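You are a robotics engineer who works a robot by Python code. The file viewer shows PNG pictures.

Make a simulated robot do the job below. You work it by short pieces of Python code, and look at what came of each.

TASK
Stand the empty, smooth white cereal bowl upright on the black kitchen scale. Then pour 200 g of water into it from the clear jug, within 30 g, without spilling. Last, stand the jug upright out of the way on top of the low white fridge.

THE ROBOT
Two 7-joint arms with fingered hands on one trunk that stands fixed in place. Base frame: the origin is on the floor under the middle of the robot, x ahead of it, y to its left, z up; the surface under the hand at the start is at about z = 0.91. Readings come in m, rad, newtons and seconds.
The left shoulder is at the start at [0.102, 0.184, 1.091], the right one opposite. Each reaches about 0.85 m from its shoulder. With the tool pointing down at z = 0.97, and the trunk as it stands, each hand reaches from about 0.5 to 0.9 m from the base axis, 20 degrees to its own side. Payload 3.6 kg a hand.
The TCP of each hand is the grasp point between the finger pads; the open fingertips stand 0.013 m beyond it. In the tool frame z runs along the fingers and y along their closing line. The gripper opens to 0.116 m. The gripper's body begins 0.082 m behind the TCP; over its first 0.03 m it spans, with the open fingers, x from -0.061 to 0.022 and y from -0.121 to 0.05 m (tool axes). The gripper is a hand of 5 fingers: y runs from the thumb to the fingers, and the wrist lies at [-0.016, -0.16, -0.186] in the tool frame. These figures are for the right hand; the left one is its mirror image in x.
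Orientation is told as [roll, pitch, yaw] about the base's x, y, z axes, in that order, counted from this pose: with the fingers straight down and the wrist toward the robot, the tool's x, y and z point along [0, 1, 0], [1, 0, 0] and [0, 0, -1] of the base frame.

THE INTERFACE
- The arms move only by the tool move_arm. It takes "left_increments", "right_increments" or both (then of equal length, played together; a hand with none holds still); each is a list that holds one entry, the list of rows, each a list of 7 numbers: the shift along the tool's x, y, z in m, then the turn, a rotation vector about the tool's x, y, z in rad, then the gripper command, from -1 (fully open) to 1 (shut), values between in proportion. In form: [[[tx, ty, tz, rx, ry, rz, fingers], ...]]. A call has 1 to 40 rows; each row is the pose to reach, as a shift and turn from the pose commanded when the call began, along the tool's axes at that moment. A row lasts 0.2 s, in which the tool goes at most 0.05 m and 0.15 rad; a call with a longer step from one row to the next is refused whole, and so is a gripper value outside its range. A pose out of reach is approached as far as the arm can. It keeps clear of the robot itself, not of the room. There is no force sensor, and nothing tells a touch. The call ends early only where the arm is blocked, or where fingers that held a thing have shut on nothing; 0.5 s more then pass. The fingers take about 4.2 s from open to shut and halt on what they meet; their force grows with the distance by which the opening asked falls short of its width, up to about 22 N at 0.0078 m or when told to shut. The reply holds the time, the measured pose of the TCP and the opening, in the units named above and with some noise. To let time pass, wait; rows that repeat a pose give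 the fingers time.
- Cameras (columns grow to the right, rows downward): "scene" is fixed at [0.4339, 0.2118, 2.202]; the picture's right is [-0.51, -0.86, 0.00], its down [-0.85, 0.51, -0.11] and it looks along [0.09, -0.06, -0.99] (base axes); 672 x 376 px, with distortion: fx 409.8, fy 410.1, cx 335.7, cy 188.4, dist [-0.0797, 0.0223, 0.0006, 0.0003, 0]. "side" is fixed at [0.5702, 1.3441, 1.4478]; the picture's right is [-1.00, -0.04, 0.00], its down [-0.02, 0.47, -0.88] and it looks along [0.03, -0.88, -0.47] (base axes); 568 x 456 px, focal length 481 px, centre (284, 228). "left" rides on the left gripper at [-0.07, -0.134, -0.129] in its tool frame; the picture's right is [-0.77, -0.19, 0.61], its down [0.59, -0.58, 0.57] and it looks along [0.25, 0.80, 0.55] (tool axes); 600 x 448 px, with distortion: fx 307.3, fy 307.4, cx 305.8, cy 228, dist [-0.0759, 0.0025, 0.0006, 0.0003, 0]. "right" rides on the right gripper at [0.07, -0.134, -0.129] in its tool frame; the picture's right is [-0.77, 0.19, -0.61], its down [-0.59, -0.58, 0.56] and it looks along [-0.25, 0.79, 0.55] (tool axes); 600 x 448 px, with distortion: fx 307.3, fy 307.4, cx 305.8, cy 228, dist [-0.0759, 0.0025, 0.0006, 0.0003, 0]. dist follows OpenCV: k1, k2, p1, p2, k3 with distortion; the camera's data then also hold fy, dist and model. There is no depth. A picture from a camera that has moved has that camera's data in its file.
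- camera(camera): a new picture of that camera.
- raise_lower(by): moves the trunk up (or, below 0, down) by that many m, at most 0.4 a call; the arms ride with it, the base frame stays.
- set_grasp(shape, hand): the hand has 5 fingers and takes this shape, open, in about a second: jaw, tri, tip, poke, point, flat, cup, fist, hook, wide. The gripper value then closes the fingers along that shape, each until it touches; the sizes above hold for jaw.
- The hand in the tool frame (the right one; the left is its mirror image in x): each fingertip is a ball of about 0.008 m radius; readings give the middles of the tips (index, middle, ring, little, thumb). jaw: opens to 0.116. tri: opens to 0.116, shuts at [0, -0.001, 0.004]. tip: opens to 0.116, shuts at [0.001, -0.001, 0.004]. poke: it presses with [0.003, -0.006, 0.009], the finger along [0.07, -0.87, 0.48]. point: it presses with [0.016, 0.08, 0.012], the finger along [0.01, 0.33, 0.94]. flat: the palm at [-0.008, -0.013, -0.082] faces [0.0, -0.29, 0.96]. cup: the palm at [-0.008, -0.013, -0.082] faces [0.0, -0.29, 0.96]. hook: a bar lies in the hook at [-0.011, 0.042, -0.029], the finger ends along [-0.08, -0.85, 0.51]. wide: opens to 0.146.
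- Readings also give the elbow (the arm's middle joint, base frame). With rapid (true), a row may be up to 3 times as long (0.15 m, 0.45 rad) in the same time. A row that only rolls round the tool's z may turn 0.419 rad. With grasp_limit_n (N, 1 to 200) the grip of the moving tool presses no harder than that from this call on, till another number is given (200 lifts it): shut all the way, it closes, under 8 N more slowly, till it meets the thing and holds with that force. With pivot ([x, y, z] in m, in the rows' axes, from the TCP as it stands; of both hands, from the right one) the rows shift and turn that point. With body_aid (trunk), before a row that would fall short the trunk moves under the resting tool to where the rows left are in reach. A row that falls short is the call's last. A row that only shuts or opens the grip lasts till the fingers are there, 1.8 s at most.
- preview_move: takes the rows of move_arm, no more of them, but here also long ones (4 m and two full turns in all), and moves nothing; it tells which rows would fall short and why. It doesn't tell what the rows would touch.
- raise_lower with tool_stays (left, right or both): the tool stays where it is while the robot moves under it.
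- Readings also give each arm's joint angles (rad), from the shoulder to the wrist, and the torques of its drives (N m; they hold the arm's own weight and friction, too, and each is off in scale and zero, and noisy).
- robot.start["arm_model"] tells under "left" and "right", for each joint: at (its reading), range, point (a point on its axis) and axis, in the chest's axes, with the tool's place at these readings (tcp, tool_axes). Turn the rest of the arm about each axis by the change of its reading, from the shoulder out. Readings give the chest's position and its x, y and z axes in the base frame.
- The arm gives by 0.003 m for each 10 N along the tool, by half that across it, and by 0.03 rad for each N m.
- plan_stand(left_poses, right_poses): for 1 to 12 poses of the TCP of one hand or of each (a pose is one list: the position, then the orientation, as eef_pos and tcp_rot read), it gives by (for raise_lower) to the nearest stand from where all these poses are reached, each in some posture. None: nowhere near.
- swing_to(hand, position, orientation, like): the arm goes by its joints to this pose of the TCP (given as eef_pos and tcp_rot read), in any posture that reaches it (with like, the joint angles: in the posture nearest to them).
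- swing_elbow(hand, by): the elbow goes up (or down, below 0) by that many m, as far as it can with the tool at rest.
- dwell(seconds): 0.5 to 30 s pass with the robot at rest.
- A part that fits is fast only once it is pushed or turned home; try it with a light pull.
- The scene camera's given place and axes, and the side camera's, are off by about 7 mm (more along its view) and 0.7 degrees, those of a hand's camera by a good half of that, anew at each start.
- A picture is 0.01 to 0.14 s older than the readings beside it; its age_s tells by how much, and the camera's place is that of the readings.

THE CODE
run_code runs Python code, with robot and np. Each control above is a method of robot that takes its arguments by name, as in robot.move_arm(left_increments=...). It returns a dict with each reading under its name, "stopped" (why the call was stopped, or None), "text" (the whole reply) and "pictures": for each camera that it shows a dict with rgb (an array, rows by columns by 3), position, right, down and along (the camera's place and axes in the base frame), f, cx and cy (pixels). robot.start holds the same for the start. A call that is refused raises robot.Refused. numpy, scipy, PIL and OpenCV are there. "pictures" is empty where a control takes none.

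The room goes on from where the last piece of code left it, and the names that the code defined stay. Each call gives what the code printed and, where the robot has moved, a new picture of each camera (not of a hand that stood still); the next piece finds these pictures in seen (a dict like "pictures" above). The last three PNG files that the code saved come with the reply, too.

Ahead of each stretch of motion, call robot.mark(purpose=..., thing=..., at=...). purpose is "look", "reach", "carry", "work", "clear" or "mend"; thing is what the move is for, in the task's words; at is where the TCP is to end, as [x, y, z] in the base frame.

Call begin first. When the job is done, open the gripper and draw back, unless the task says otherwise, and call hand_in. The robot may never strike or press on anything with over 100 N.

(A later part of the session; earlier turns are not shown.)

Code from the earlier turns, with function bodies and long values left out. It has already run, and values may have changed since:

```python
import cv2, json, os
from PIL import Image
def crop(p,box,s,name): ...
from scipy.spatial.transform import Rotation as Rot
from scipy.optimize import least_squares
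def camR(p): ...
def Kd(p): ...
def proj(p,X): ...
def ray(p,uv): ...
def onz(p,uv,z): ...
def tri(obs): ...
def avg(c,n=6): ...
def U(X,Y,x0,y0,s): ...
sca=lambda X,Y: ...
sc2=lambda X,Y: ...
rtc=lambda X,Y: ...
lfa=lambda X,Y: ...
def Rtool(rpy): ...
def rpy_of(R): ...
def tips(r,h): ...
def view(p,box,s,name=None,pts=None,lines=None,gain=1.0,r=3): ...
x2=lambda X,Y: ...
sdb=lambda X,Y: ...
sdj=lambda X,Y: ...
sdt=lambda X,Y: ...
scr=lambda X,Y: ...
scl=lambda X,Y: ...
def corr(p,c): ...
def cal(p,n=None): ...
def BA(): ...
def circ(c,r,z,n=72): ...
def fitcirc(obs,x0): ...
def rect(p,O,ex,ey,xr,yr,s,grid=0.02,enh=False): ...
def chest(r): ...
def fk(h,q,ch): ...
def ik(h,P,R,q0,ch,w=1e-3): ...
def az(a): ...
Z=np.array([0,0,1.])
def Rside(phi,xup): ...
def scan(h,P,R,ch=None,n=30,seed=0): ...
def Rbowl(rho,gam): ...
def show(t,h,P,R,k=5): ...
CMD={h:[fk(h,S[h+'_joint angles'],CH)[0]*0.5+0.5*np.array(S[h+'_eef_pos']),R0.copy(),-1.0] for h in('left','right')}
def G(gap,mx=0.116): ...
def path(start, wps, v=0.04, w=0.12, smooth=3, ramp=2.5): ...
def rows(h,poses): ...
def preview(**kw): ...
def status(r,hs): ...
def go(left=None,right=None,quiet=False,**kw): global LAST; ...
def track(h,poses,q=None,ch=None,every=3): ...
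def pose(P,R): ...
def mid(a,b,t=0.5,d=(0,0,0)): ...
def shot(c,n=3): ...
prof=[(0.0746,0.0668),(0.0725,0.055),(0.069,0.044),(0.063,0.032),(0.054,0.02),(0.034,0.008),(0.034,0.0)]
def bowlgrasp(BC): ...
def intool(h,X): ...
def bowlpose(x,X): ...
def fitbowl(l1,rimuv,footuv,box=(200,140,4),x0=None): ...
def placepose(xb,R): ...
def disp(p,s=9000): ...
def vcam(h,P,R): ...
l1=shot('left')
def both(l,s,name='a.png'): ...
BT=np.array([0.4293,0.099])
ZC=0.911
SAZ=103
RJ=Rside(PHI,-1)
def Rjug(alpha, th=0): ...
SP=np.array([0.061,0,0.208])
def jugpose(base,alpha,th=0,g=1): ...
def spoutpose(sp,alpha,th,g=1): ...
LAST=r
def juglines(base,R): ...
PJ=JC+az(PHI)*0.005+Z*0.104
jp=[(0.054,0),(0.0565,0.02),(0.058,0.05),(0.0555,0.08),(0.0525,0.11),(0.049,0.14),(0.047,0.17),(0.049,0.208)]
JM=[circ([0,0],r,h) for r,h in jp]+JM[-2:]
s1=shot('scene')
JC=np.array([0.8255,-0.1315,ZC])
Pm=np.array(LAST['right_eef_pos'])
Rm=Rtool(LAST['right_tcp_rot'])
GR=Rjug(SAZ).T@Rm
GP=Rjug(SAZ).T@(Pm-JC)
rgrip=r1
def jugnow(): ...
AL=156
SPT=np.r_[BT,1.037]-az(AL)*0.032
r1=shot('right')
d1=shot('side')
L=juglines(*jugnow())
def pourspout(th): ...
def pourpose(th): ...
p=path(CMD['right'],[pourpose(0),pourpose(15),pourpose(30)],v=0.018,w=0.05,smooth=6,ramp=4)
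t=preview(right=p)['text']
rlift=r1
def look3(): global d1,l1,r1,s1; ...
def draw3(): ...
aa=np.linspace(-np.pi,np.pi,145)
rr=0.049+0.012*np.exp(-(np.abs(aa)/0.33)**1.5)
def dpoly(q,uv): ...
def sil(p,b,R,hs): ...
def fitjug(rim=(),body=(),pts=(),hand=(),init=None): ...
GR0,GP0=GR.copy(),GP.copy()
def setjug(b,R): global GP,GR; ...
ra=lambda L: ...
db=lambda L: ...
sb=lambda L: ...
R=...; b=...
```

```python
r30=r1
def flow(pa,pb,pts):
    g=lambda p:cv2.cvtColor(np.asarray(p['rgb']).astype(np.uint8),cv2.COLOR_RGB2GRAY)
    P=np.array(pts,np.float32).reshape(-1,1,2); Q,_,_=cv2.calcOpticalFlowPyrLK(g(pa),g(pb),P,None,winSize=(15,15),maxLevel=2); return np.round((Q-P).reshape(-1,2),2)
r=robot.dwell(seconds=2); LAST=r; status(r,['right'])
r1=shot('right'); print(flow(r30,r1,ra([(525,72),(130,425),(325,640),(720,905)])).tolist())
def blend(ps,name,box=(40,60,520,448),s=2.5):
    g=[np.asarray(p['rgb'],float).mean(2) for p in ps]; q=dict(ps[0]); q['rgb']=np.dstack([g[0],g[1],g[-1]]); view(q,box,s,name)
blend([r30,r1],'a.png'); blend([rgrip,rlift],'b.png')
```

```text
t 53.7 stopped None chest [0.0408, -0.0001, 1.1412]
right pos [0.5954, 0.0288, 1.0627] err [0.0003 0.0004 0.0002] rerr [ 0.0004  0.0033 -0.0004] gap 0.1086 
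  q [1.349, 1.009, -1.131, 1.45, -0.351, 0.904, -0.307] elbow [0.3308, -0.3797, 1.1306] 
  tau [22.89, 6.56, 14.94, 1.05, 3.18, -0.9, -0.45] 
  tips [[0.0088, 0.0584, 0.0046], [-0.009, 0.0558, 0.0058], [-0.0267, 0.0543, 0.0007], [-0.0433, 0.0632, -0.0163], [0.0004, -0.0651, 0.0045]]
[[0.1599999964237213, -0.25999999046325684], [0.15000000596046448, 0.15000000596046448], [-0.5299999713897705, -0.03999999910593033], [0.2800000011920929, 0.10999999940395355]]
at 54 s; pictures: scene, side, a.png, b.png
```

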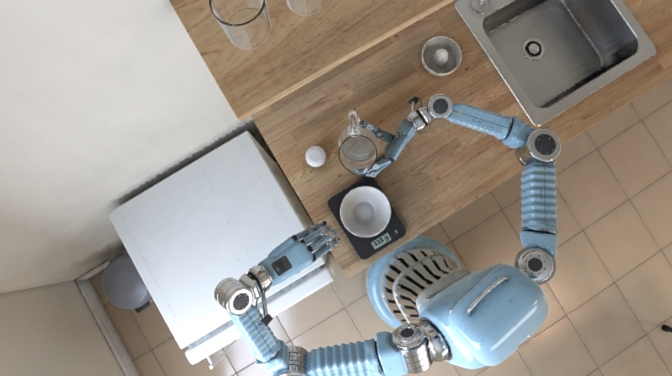

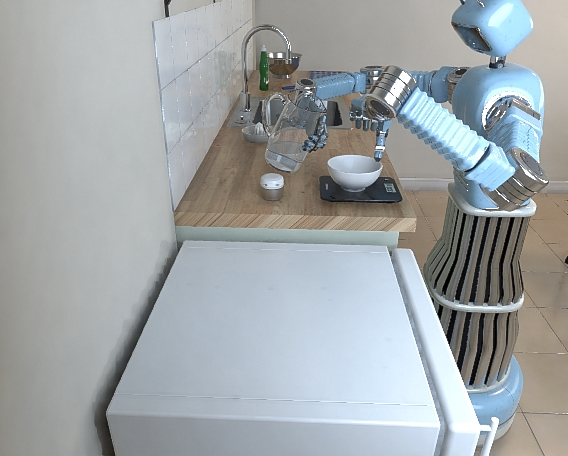

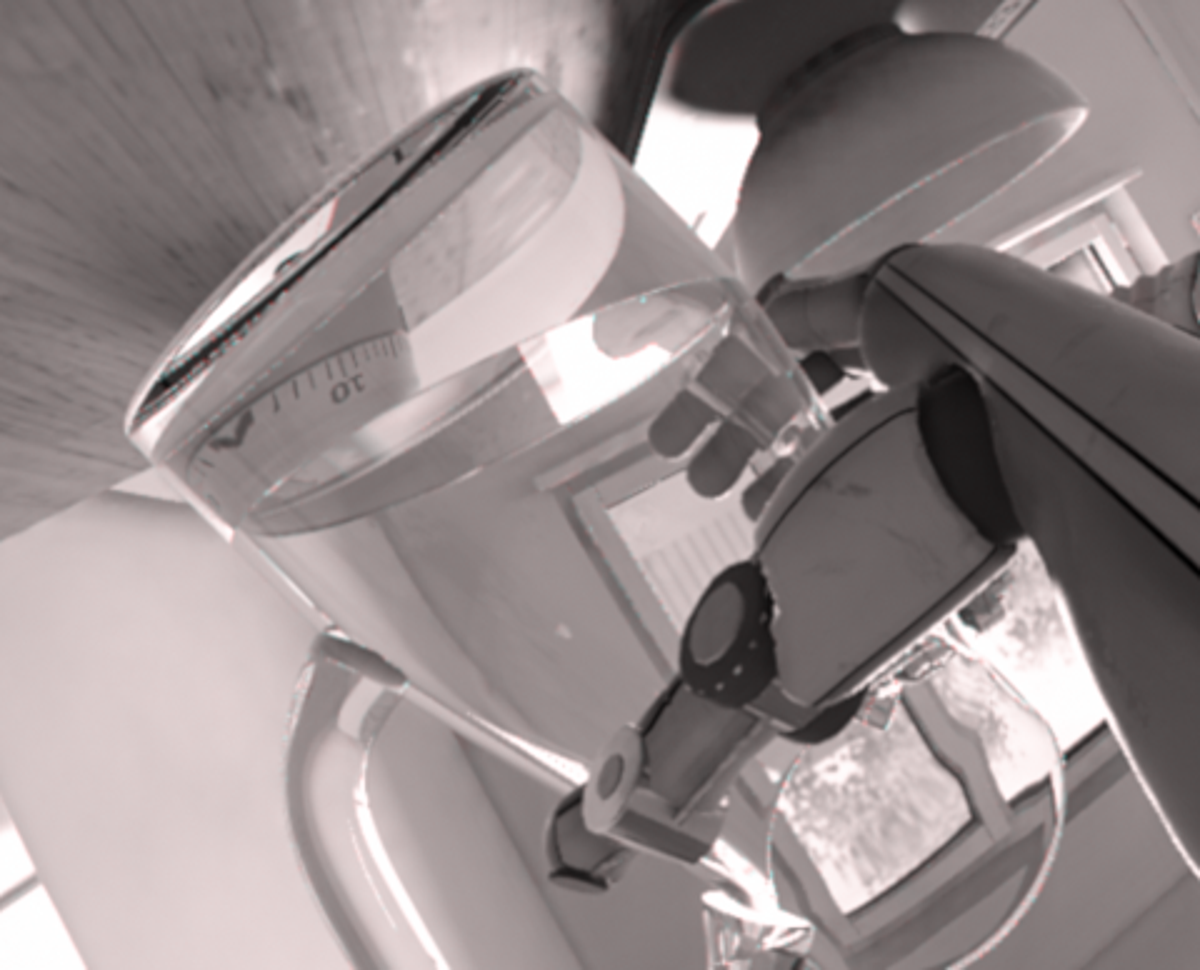

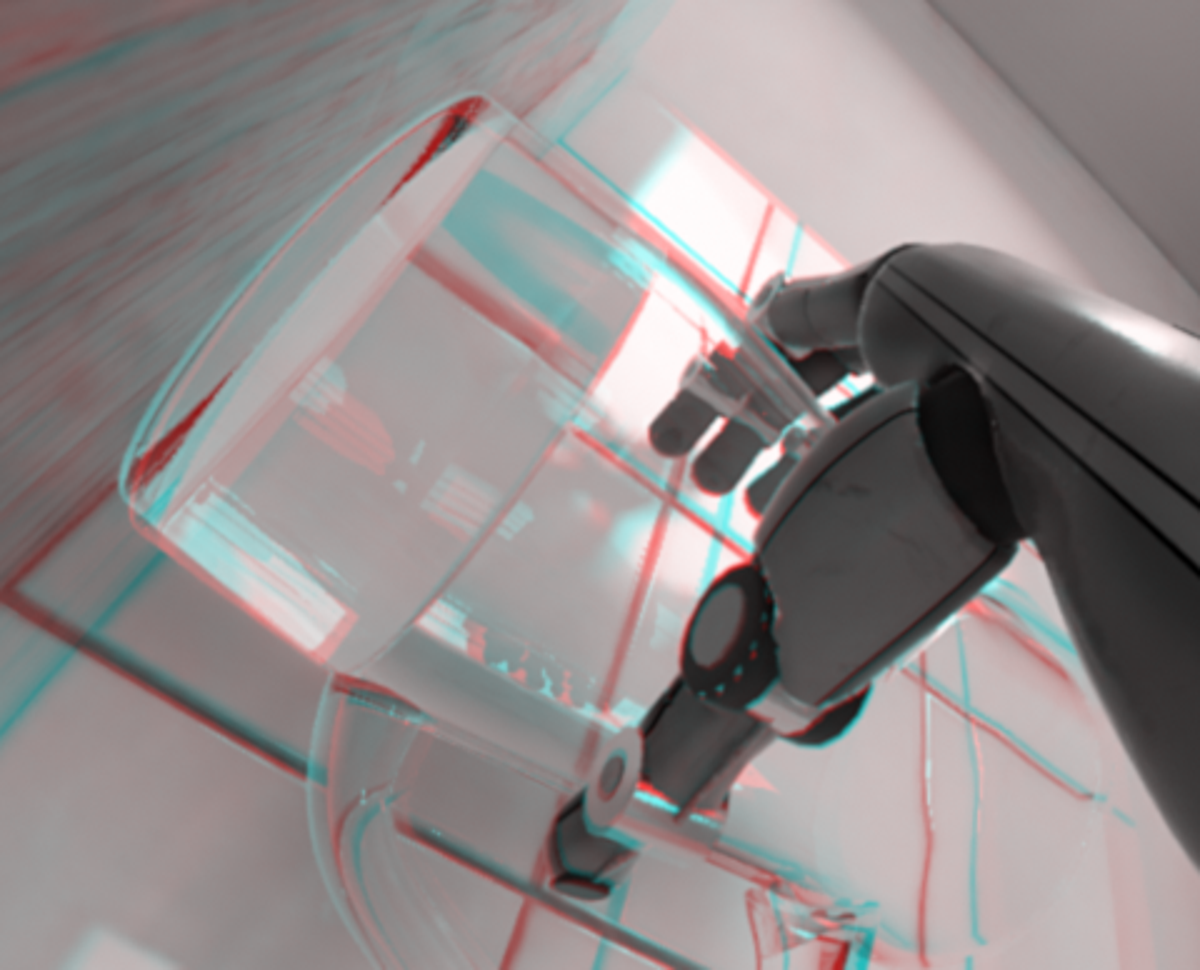

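```python
def Rj3(al,th,ro): return Rot.from_euler('ZYZ',[al,th,ro],degrees=True).as_matrix()
def sp3(sp,al,th,ro): R=Rj3(al,th,ro); return [np.array(sp)-R@SP+R@GP,R@GR,1]
HP=np.array([[-0.0433,0.0632,-0.0163],[-0.047,0.046,-0.027],[-0.0267,0.0543,0.0007],[-0.029,0.064,-0.02],[-0.033,0.057,-0.053],[-0.01,0.069,-0.015],[-0.012,0.067,-0.05],[0.009,0.064,-0.014],[0.01,0.058,-0.045]])
BW=np.vstack([circ(BT,r+0.001,0.927+h,120) for r,h in prof])
def clear(ps):
    P,R,_=ps; H=HP@R.T+P; Rj=R@GR.T; b=P-Rj@GP; J=np.vstack(JM[:8]+[circ([0,0],0.048,h) for h in(0.155,0.185,0.195)])@Rj.T+b
    from scipy.spatial.distance import cdist
    return np.round([cdist(H,BW).min()-0.011,cdist(J,BW).min(),J[:,2].min()-ZC],3)
print('tool y in jug',GR[:,1],np.degrees(np.arctan2(GR[1,1],GR[0,1])))
AL=140; RO=19; SPT=np.r_[BT,1.032]-az(AL)*0.032
def pourspout(th):
    return SPT-az(AL)*np.interp(th,[0,25,50,62],[0.11,0.05,0.012,0])+Z*np.interp(th,[0,25,50,65,72,82],[0.118,0.1,0.052,0.014,0,-0.008])
def pourpose(th): return sp3(pourspout(th),AL,th,RO)
for th in(25,40,50,55,60,65,70,75,80,85): ps=pourpose(th); print(th,clear(ps),'g tool',-ps[1][2])
track('right',path(CMD['right'],[pourpose(t) for t in(40,55,65,72,85)]));
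```

```text
tool y in jug [ 0.9175 -0.3927 -0.0624] -23.170158850438465
25 [0.043 0.068 0.034] g tool [ 0.8629  0.4772 -0.1665]
40 [0.031 0.064 0.035] g tool [ 0.7085  0.6876 -0.1585]
50 [0.025 0.057 0.042] g tool [ 0.578   0.8026 -0.1471]
55 [0.019 0.052 0.044] g tool [ 0.5059  0.8512 -0.1397]
60 [0.012 0.045 0.047] g tool [ 0.43    0.8933 -0.1312]
65 [0.005 0.039 0.05 ] g tool [ 0.3507  0.9285 -0.1217]
70 [0.004 0.035 0.057] g tool [ 0.2689  0.9567 -0.1113]
75 [0.006 0.034 0.068] g tool [ 0.1849  0.9776 -0.1001]
80 [0.008 0.034 0.082] g tool [ 0.0996  0.9911 -0.0881]
85 [0.012 0.037 0.098] g tool [ 0.0134  0.9971 -0.0754]
0 [ 1.36  1.03 -1.14  1.48 -0.37  0.89 -0.31] el [ 0.33 -0.38  1.14] wr [ 0.56 -0.21  1.13] tcp [0.59 0.03 1.06] 0.0
3 [ 1.46  1.16 -1.25  1.68 -0.52  0.77 -0.32] el [ 0.31 -0.4   1.17] wr [ 0.53 -0.21  1.16] tcp [0.57 0.01 1.06] 0.0
6 [ 1.69  1.22 -1.48  1.87 -0.77  0.58 -0.24] el [ 0.3  -0.4   1.22] wr [ 0.49 -0.18  1.18] tcp [0.56 0.02 1.05] 0.0
9 [ 1.98  1.22 -1.75  2.02 -1.2   0.45  0.08] el [ 0.3  -0.38  1.28] wr [ 0.45 -0.15  1.2 ] tcp [0.55 0.02 1.06] 0.0
11 [ 2.05  1.21 -1.79  2.07 -1.4   0.46  0.25] el [ 0.29 -0.37  1.29] wr [ 0.43 -0.13  1.21] tcp [0.55 0.03 1.07] 0.0
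at 54 s; pictures: none, as the robot has not moved
```

```python
RO=21; SPT=np.r_[BT,1.036]-az(AL)*0.032
robot.mark(purpose='work',thing='water from the clear jug',at=[float(x) for x in pourpose(78)[0]])
go(right=path(CMD['right'],[pourpose(t) for t in(35,45,55)],v=0.01,w=0.035,ramp=3))
def draw3():
    L=juglines(*jugnow()); L2=[L[0],L[7],L[8]]
    view(r1,(40,60,520,448),2.5,'a.png',None,L2)
    view(d1,(240,80,390,210),7,'b.png',None,L2)
    view(s1,(300,110,440,250),7,'c.png',None,L2)
look3()
```

```text
t 58.0 stopped None chest [0.0407, -0.0002, 1.1412]
right pos [0.5608, 0.0186, 1.0597] err [ 0.0002 -0.0002 -0.0013] rerr [-0.002   0.0009 -0.0023] gap 0.1108 
  q [1.557, 1.185, -1.292, 1.775, -0.761, 0.738, -0.199] elbow [0.3068, -0.3981, 1.1958] 
  tau [20.54, 6.53, 14.78, -1.49, 1.56, -2.77, -0.48] 
  tips [[0.0091, 0.0595, 0.0051], [-0.0084, 0.057, 0.006], [-0.027, 0.0545, 0.0007], [-0.0433, 0.0632, -0.0163], [0.0, -0.0646, 0.0055]]
at 58 s; pictures: scene, right, side, a.png, b.png, c.png
```

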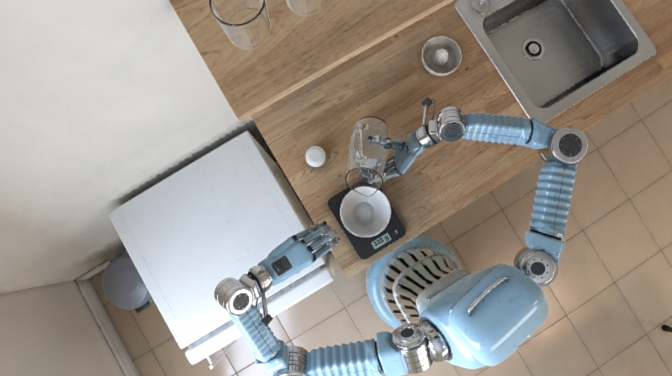

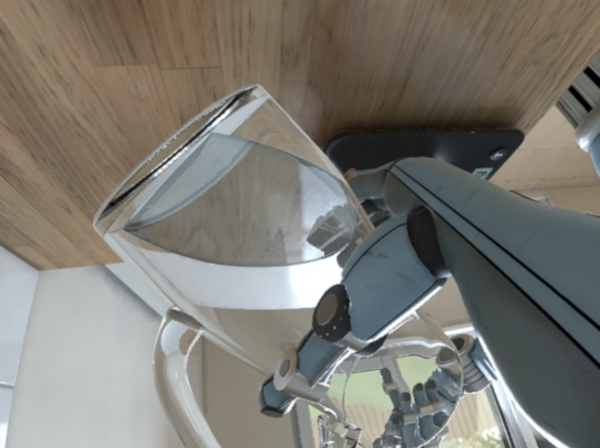

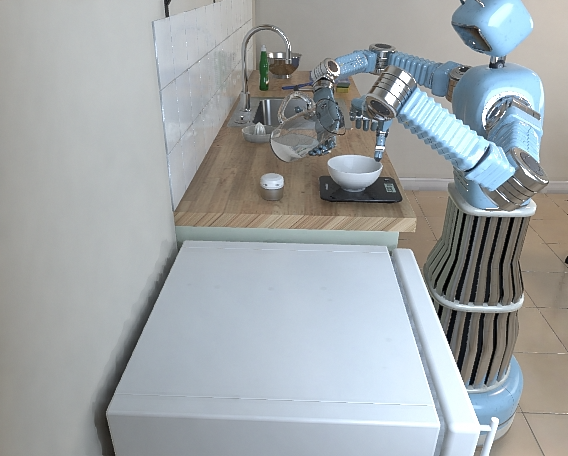

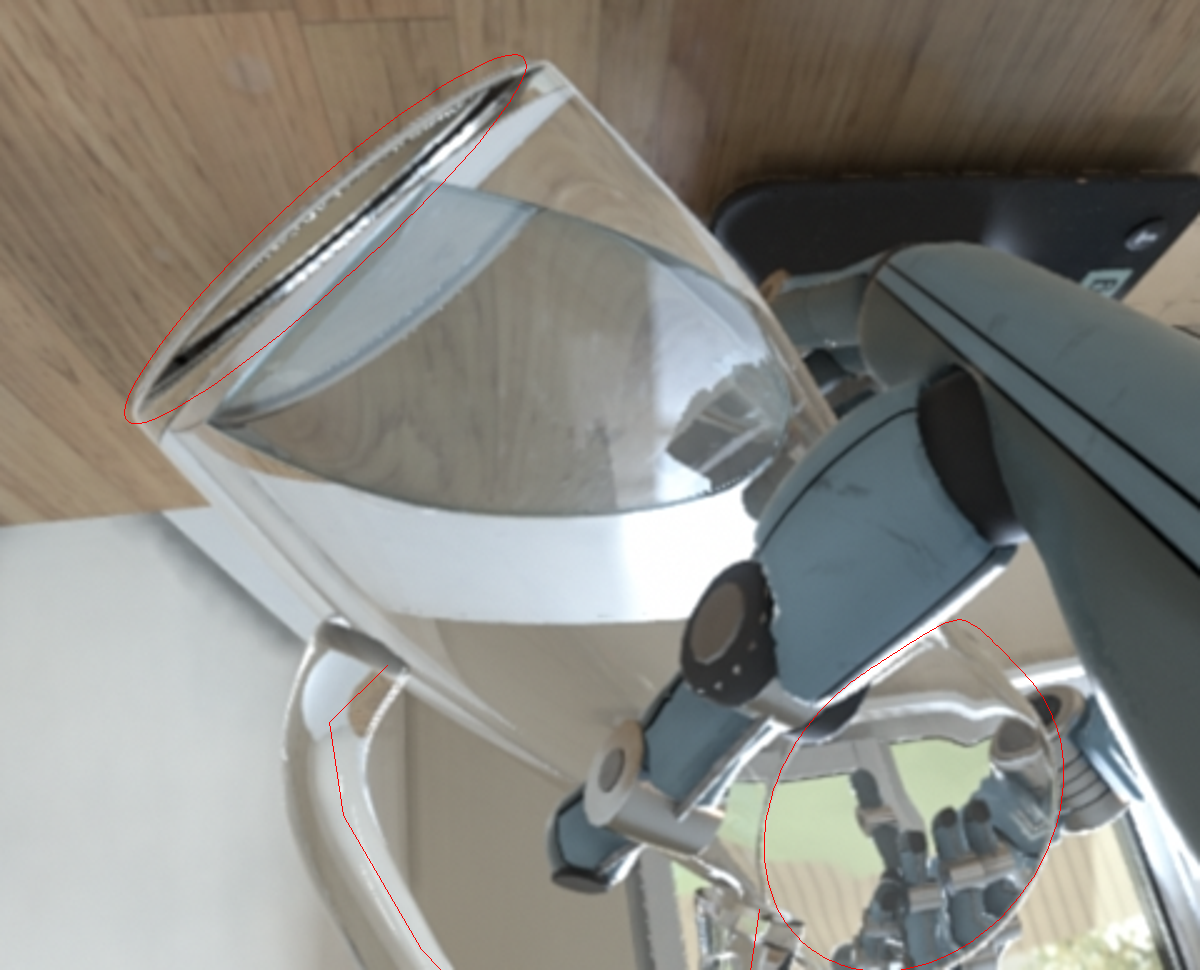

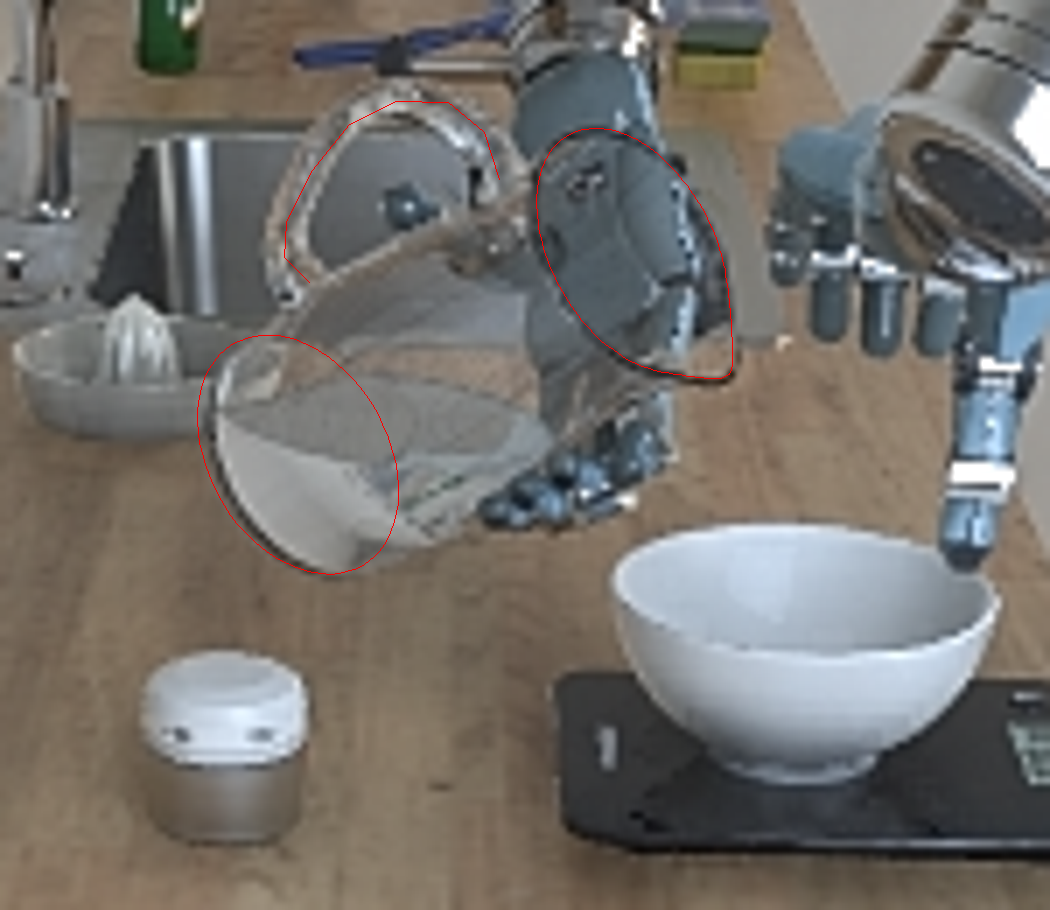

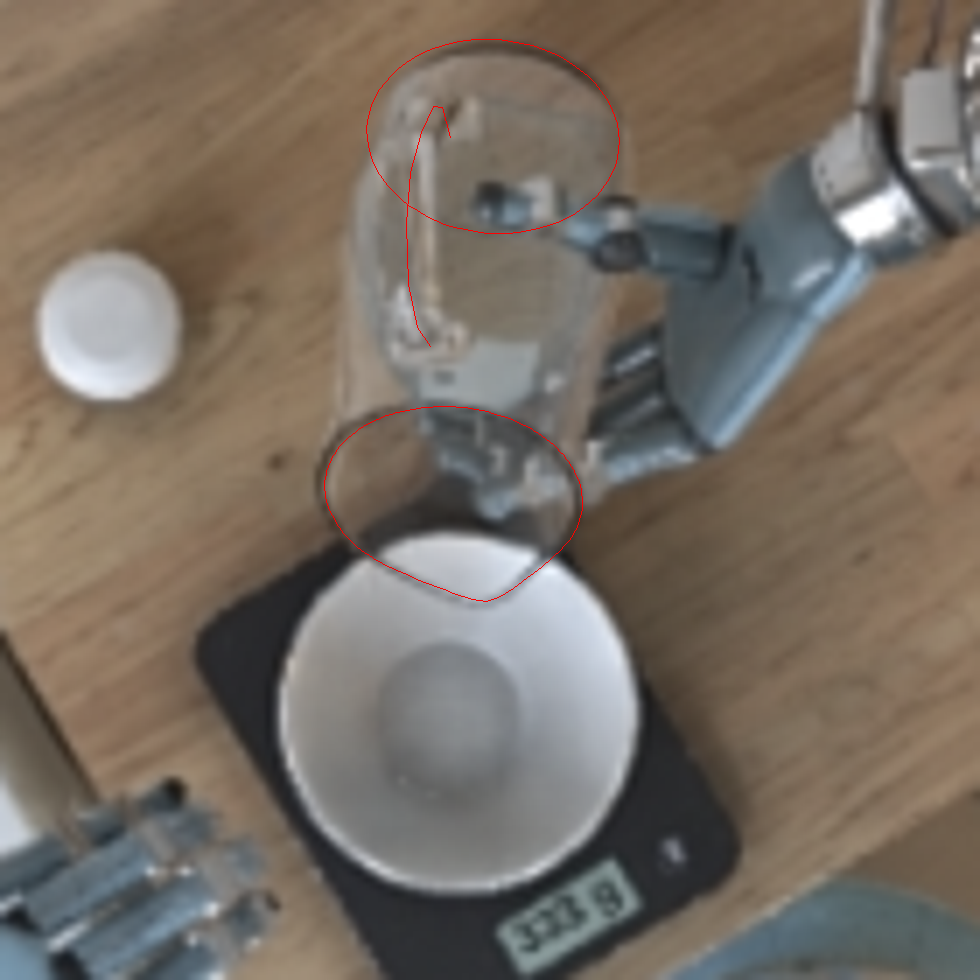

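```python
SPT=np.r_[BT,1.037]-az(AL)*0.029
go(right=path(CMD['right'],[pourpose(t) for t in(62,65,69)],v=0.01,w=0.028,ramp=3)); TH=69
print(clear(CMD['right']))
def pourlook(n=2):
    global r1,s1,d1,l1
    l1=shot('left',n);r1=shot('right',1);d1=shot('side',n);s1=shot('scene',n)
    L=juglines(*jugnow()); L2=[L[0],L[7]]
    im=Image.new('RGB',(1380,1130))
    im.paste(view(d1,(260,100,390,200),6,None,None,None),(0,0)); im.paste(view(s1,(325,115,425,240),5,None,None,L2),(780,0))
    im.paste(view(l1,(240,170,480,340),3),(0,620)); im.paste(disp(l1,5000),(760,630)); im.paste(view(r1,(40,60,520,448),0.72,None,None,L2),(760,850))
    im.save('a.png')
pourlook()
```

```text
t 60.6 stopped None chest [0.0406, -0.0001, 1.1409]
right pos [0.5535, 0.0251, 1.0558] err [ 0.0005 -0.0001 -0.0007] rerr [-0.002   0.0014  0.0007] gap 0.1004 
  q [1.716, 1.206, -1.445, 1.909, -1.035, 0.627, -0.04] elbow [0.3037, -0.3929, 1.2316] 
  tau [20.08, 6.39, 14.05, -2.5, 0.37, -3.33, -0.41] 
  tips [[0.0081, 0.0616, 0.0031], [-0.0083, 0.059, 0.0047], [-0.0276, 0.0564, 0.0], [-0.0433, 0.0632, -0.0163], [0.0025, -0.0597, 0.0052]]
[0.005 0.039 0.06 ]
at 62 s; pictures: scene, right, side, a.png
```

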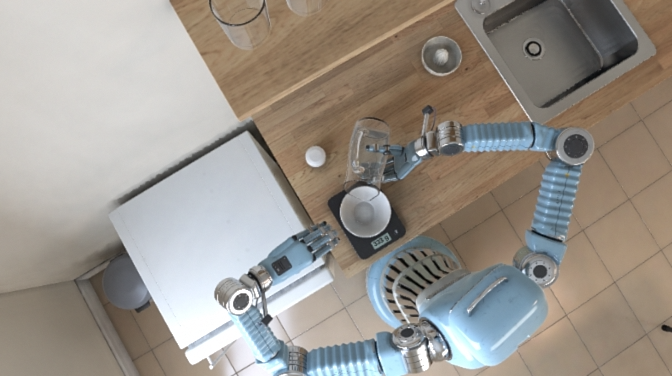

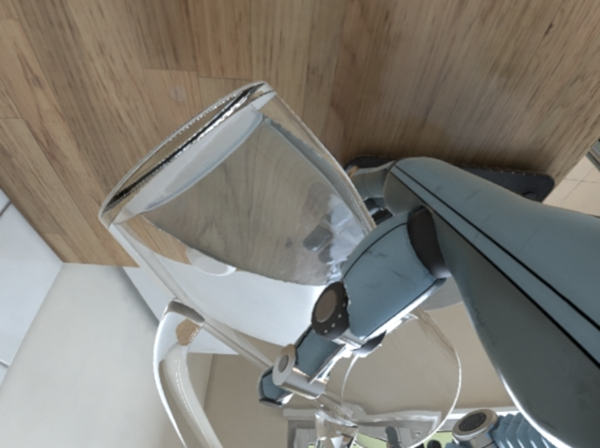

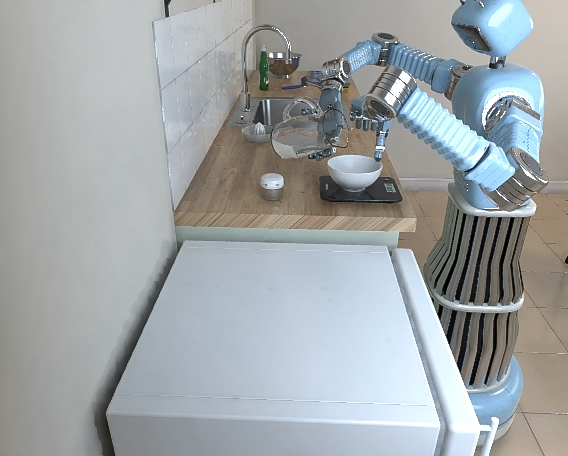

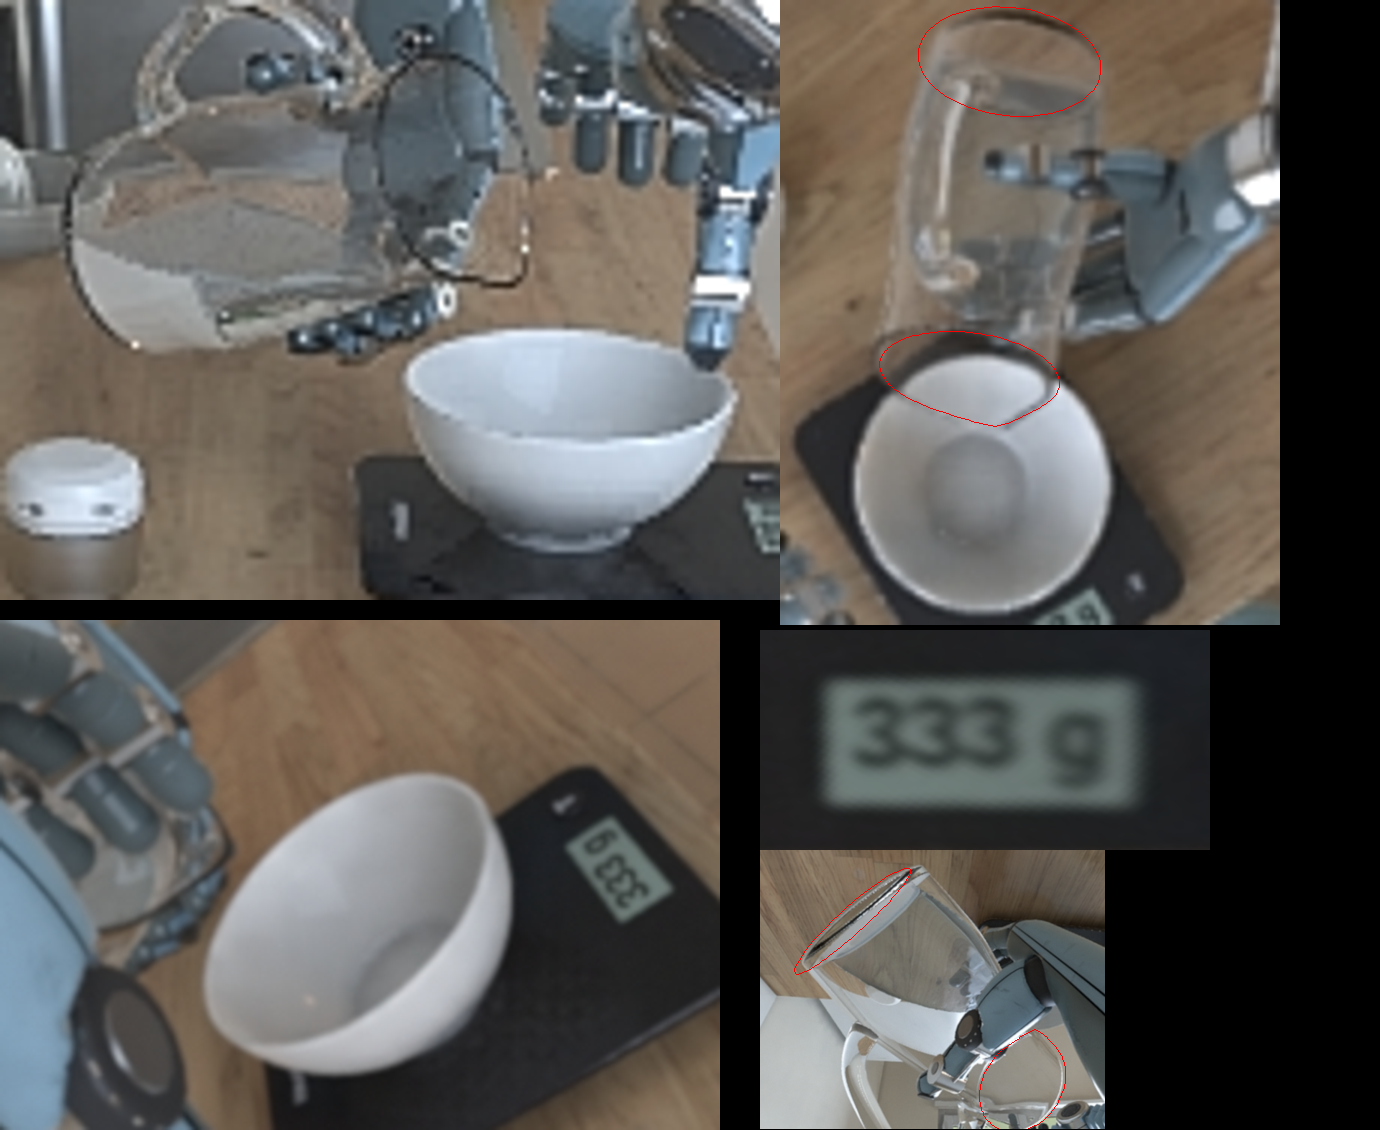

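```python
look3()
```

```text
at 62 s; pictures: a.png, b.png, c.png
```

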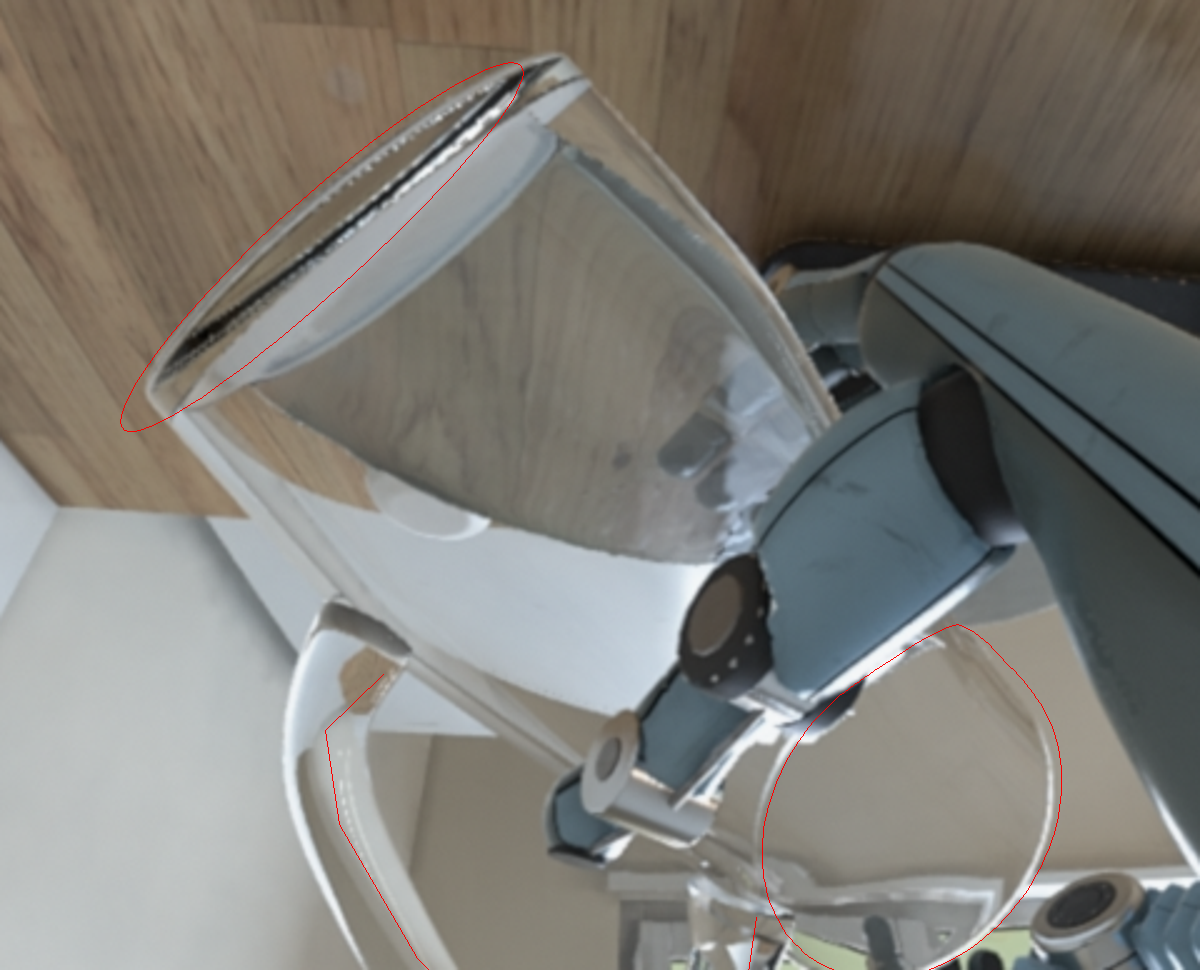

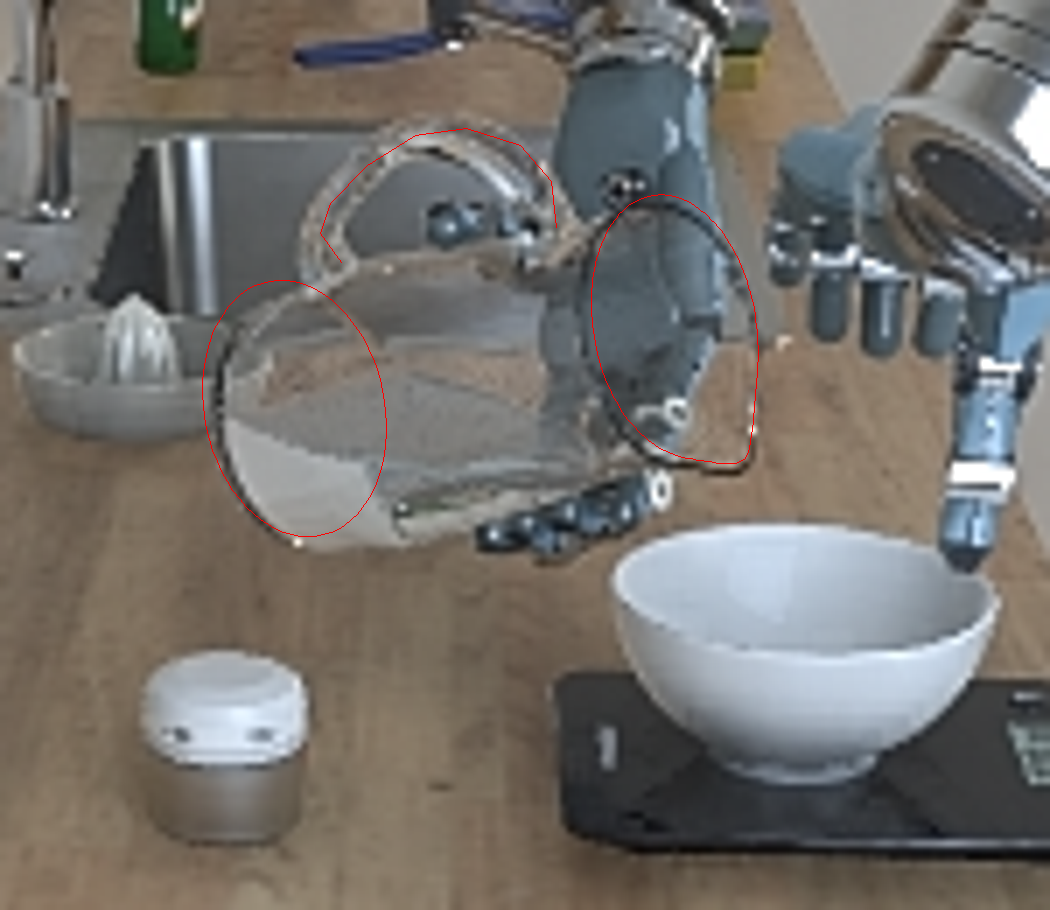

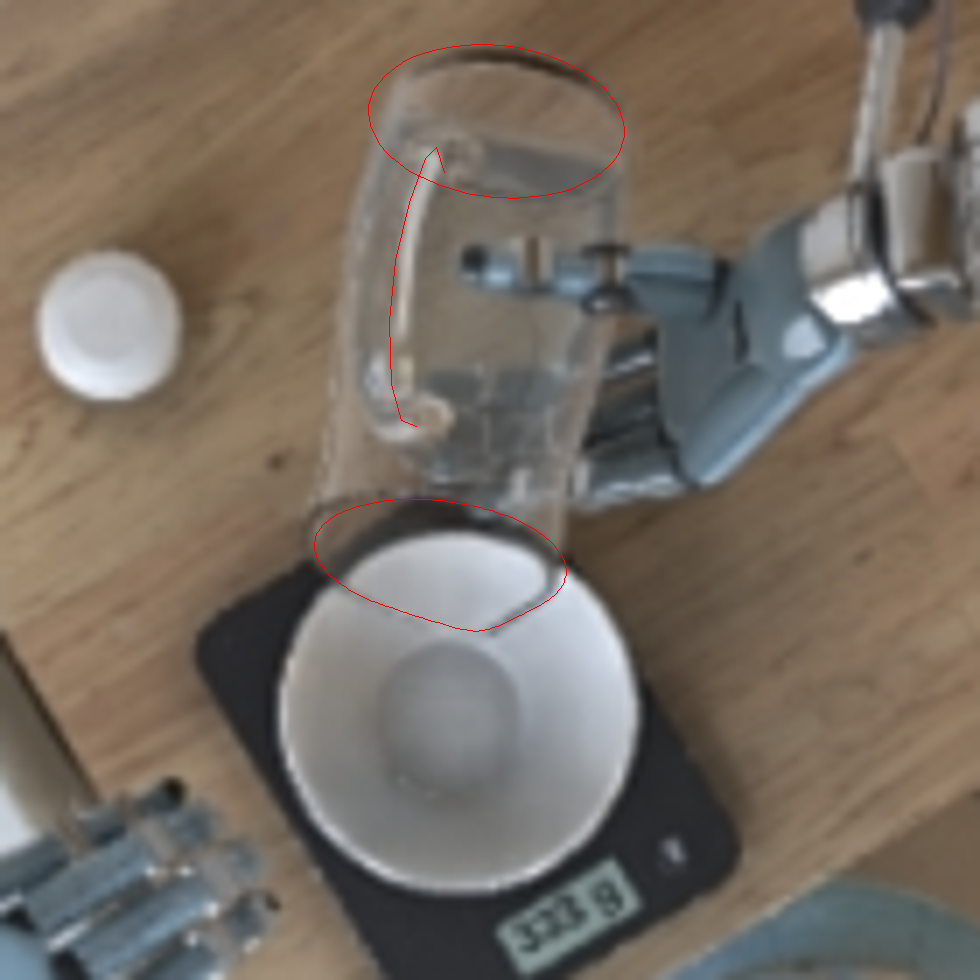

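```python
b,R=fitjug(rim=[(r1,ra([(1052,790),(1030,880),(975,950),(757,850),(775,765),(1035,725)])),(s1,sb([(420,494),(308,530),(550,580),(495,634),(525,612)])),(d1,db([(585,300),(655,200),(620,420),(690,468),(740,470),(755,350),(725,245)]))],
 body=[(r1,ra([(555,52),(146,390),(330,190),(450,103),(230,285),(650,150),(765,278),(245,510),(320,590)])),(d1,db([(216,400),(250,505),(330,548)]))],
 hand=[(s1,sb([(412,200),(398,270),(388,350)]))])
GRp,GPp=GR.copy(),GP.copy(); setjug(b,R)
# carry on from the commanded pose: turn about a level axis through the lip
PIV=R@SP+b; AZJ=np.degrees(np.arctan2(R[1,2],R[0,2])); TH=np.degrees(np.arccos(R[2,2])); AX=az(AZJ+90)
def tilt(d,n,shift=(0,0,0),hold=0):
    global TH,PIV
    P,R,_=CMD['right']; out=[]
    for i in range(1,n+1):
        f=i/n; Q=Rot.from_rotvec(AX*np.radians(d*f)).as_matrix(); out.append([PIV+Q@(P-PIV)+np.array(shift)*f,Q@R,1])
    TH+=d; PIV=PIV+np.array(shift)
    r=go(right=out+[out[-1]]*hold,quiet=True); print('t',r['time'],'tilt',round(TH,1),'lip',PIV,'gap',r['right_finger_gap'],r['right_fingertips'],clear(CMD['right']))
tilt(5,8,shift=az(AZJ)*0.002); pourlook()
```

```text
res [ 0.2 -0.9 -2.   1.   0.2  0.9  0.5  0.3 -1.5  1.1 -0.3 -0.6 -0.3 -0.4  1.1  0.9 -0.8 -0.4 -0.6  0.5 -0.1 -0.  -0.5 -0.4 -0.   0.1  0.2 -1.9 -0.1
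 -0.4  0.6  0.  -0.7]
in-hand turn (tool xyz, deg) [-3.6434 11.1069  5.0205] TCP in jug [ 0.     -0.0026  0.107 ] was [ 0.0019 -0.0029  0.104 ]
tilt 67.89890503315614 az 137.28006169546967 roll -21.86679717077197 spout [0.4524 0.0843 1.0422] g in tool [ 0.2905  0.9536 -0.0789]
t 63.5 tilt 72.9 lip [0.4509 0.0857 1.0422] gap 0.1 [[0.0079, 0.0609, 0.0031], [-0.0089, 0.0596, 0.0036], [-0.0276, 0.0564, 0.0], [-0.0433, 0.0632, -0.0163], [0.0018, -0.0595, 0.005]] [0.01  0.041 0.073]
at 64 s; pictures: scene, right, side, a.png
```

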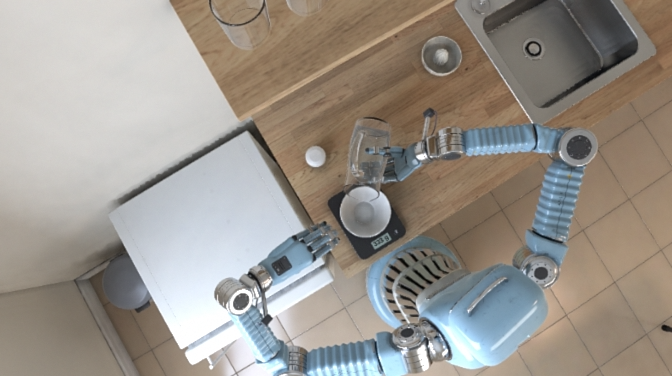

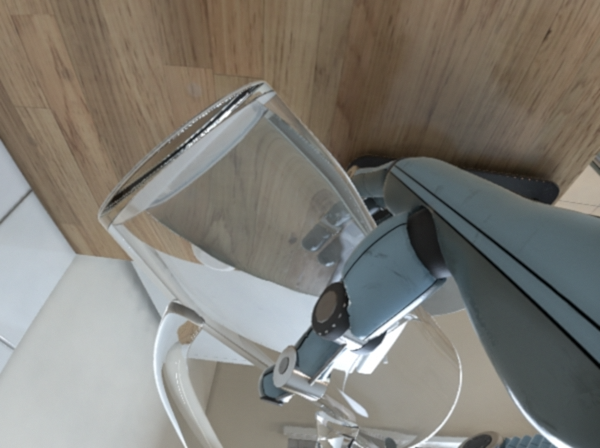

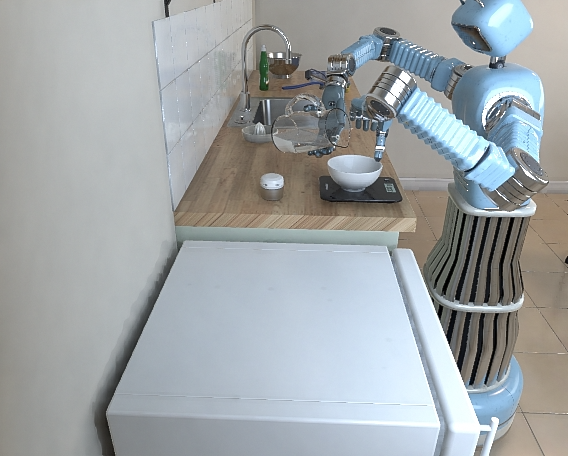

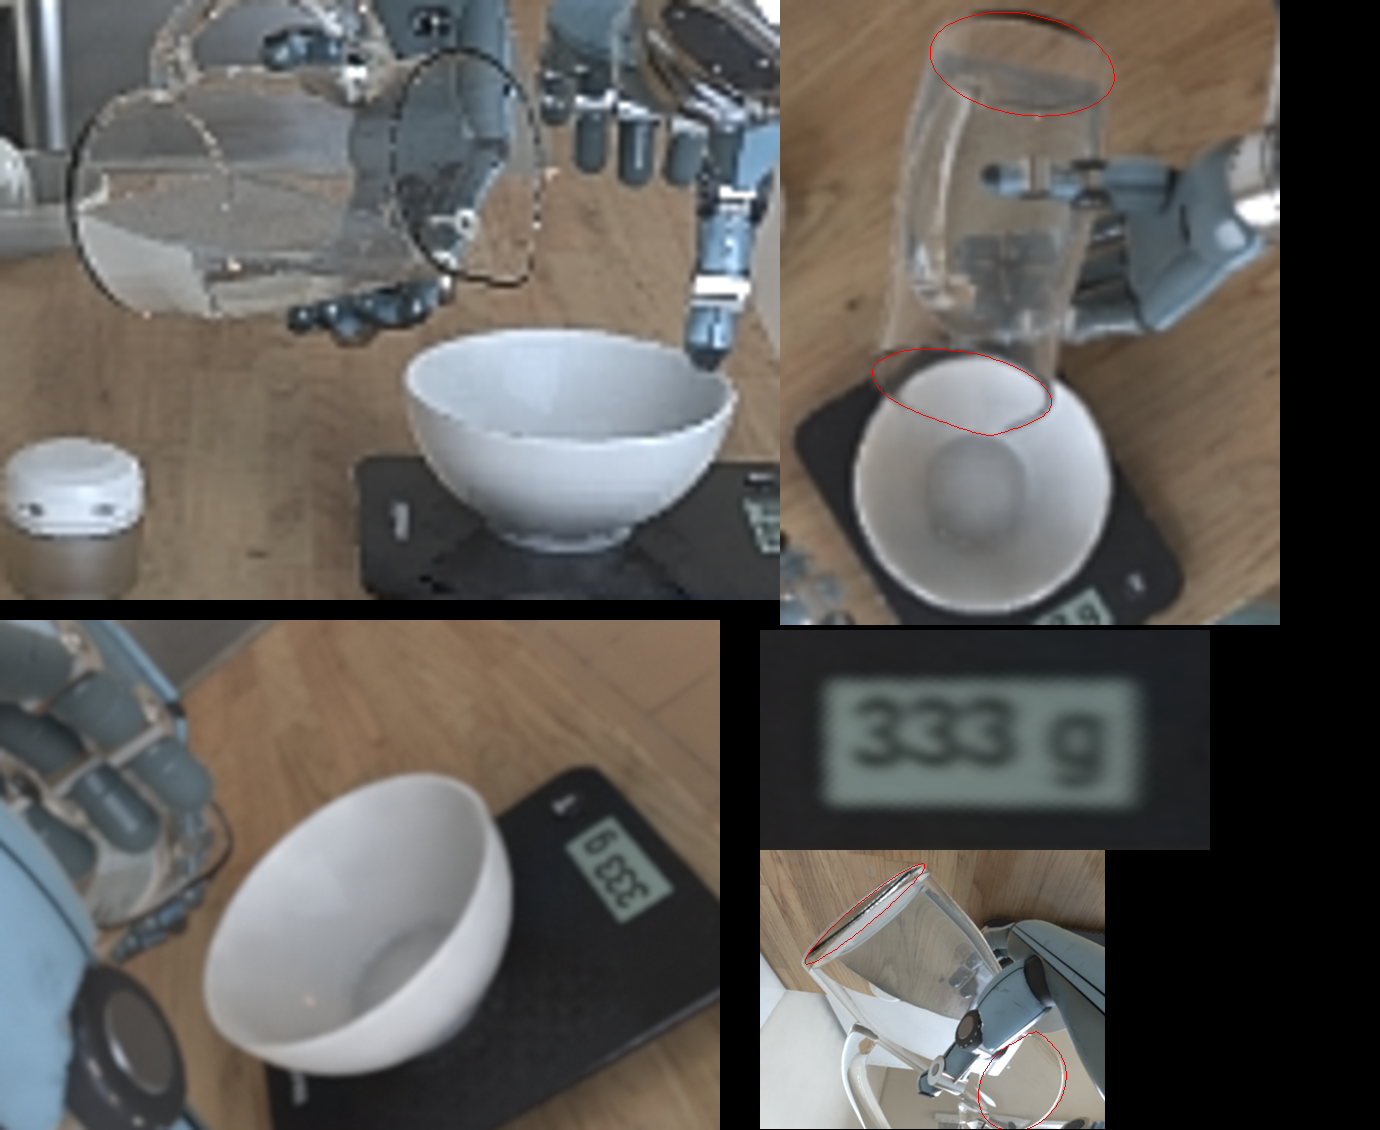

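```python
tilt(3.5,6,shift=az(AZJ)*0.002-Z*0.002); pourlook(1)
```

```text
t 65.9 tilt 76.4 lip [0.4494 0.087  1.0402] gap 0.1 [[0.0079, 0.0609, 0.0031], [-0.0089, 0.0596, 0.0036], [-0.0276, 0.0564, 0.0], [-0.0433, 0.0632, -0.0163], [0.0007, -0.0584, 0.0053]] [0.012 0.042 0.083]
at 68 s; pictures: scene, right, side, a.png
```

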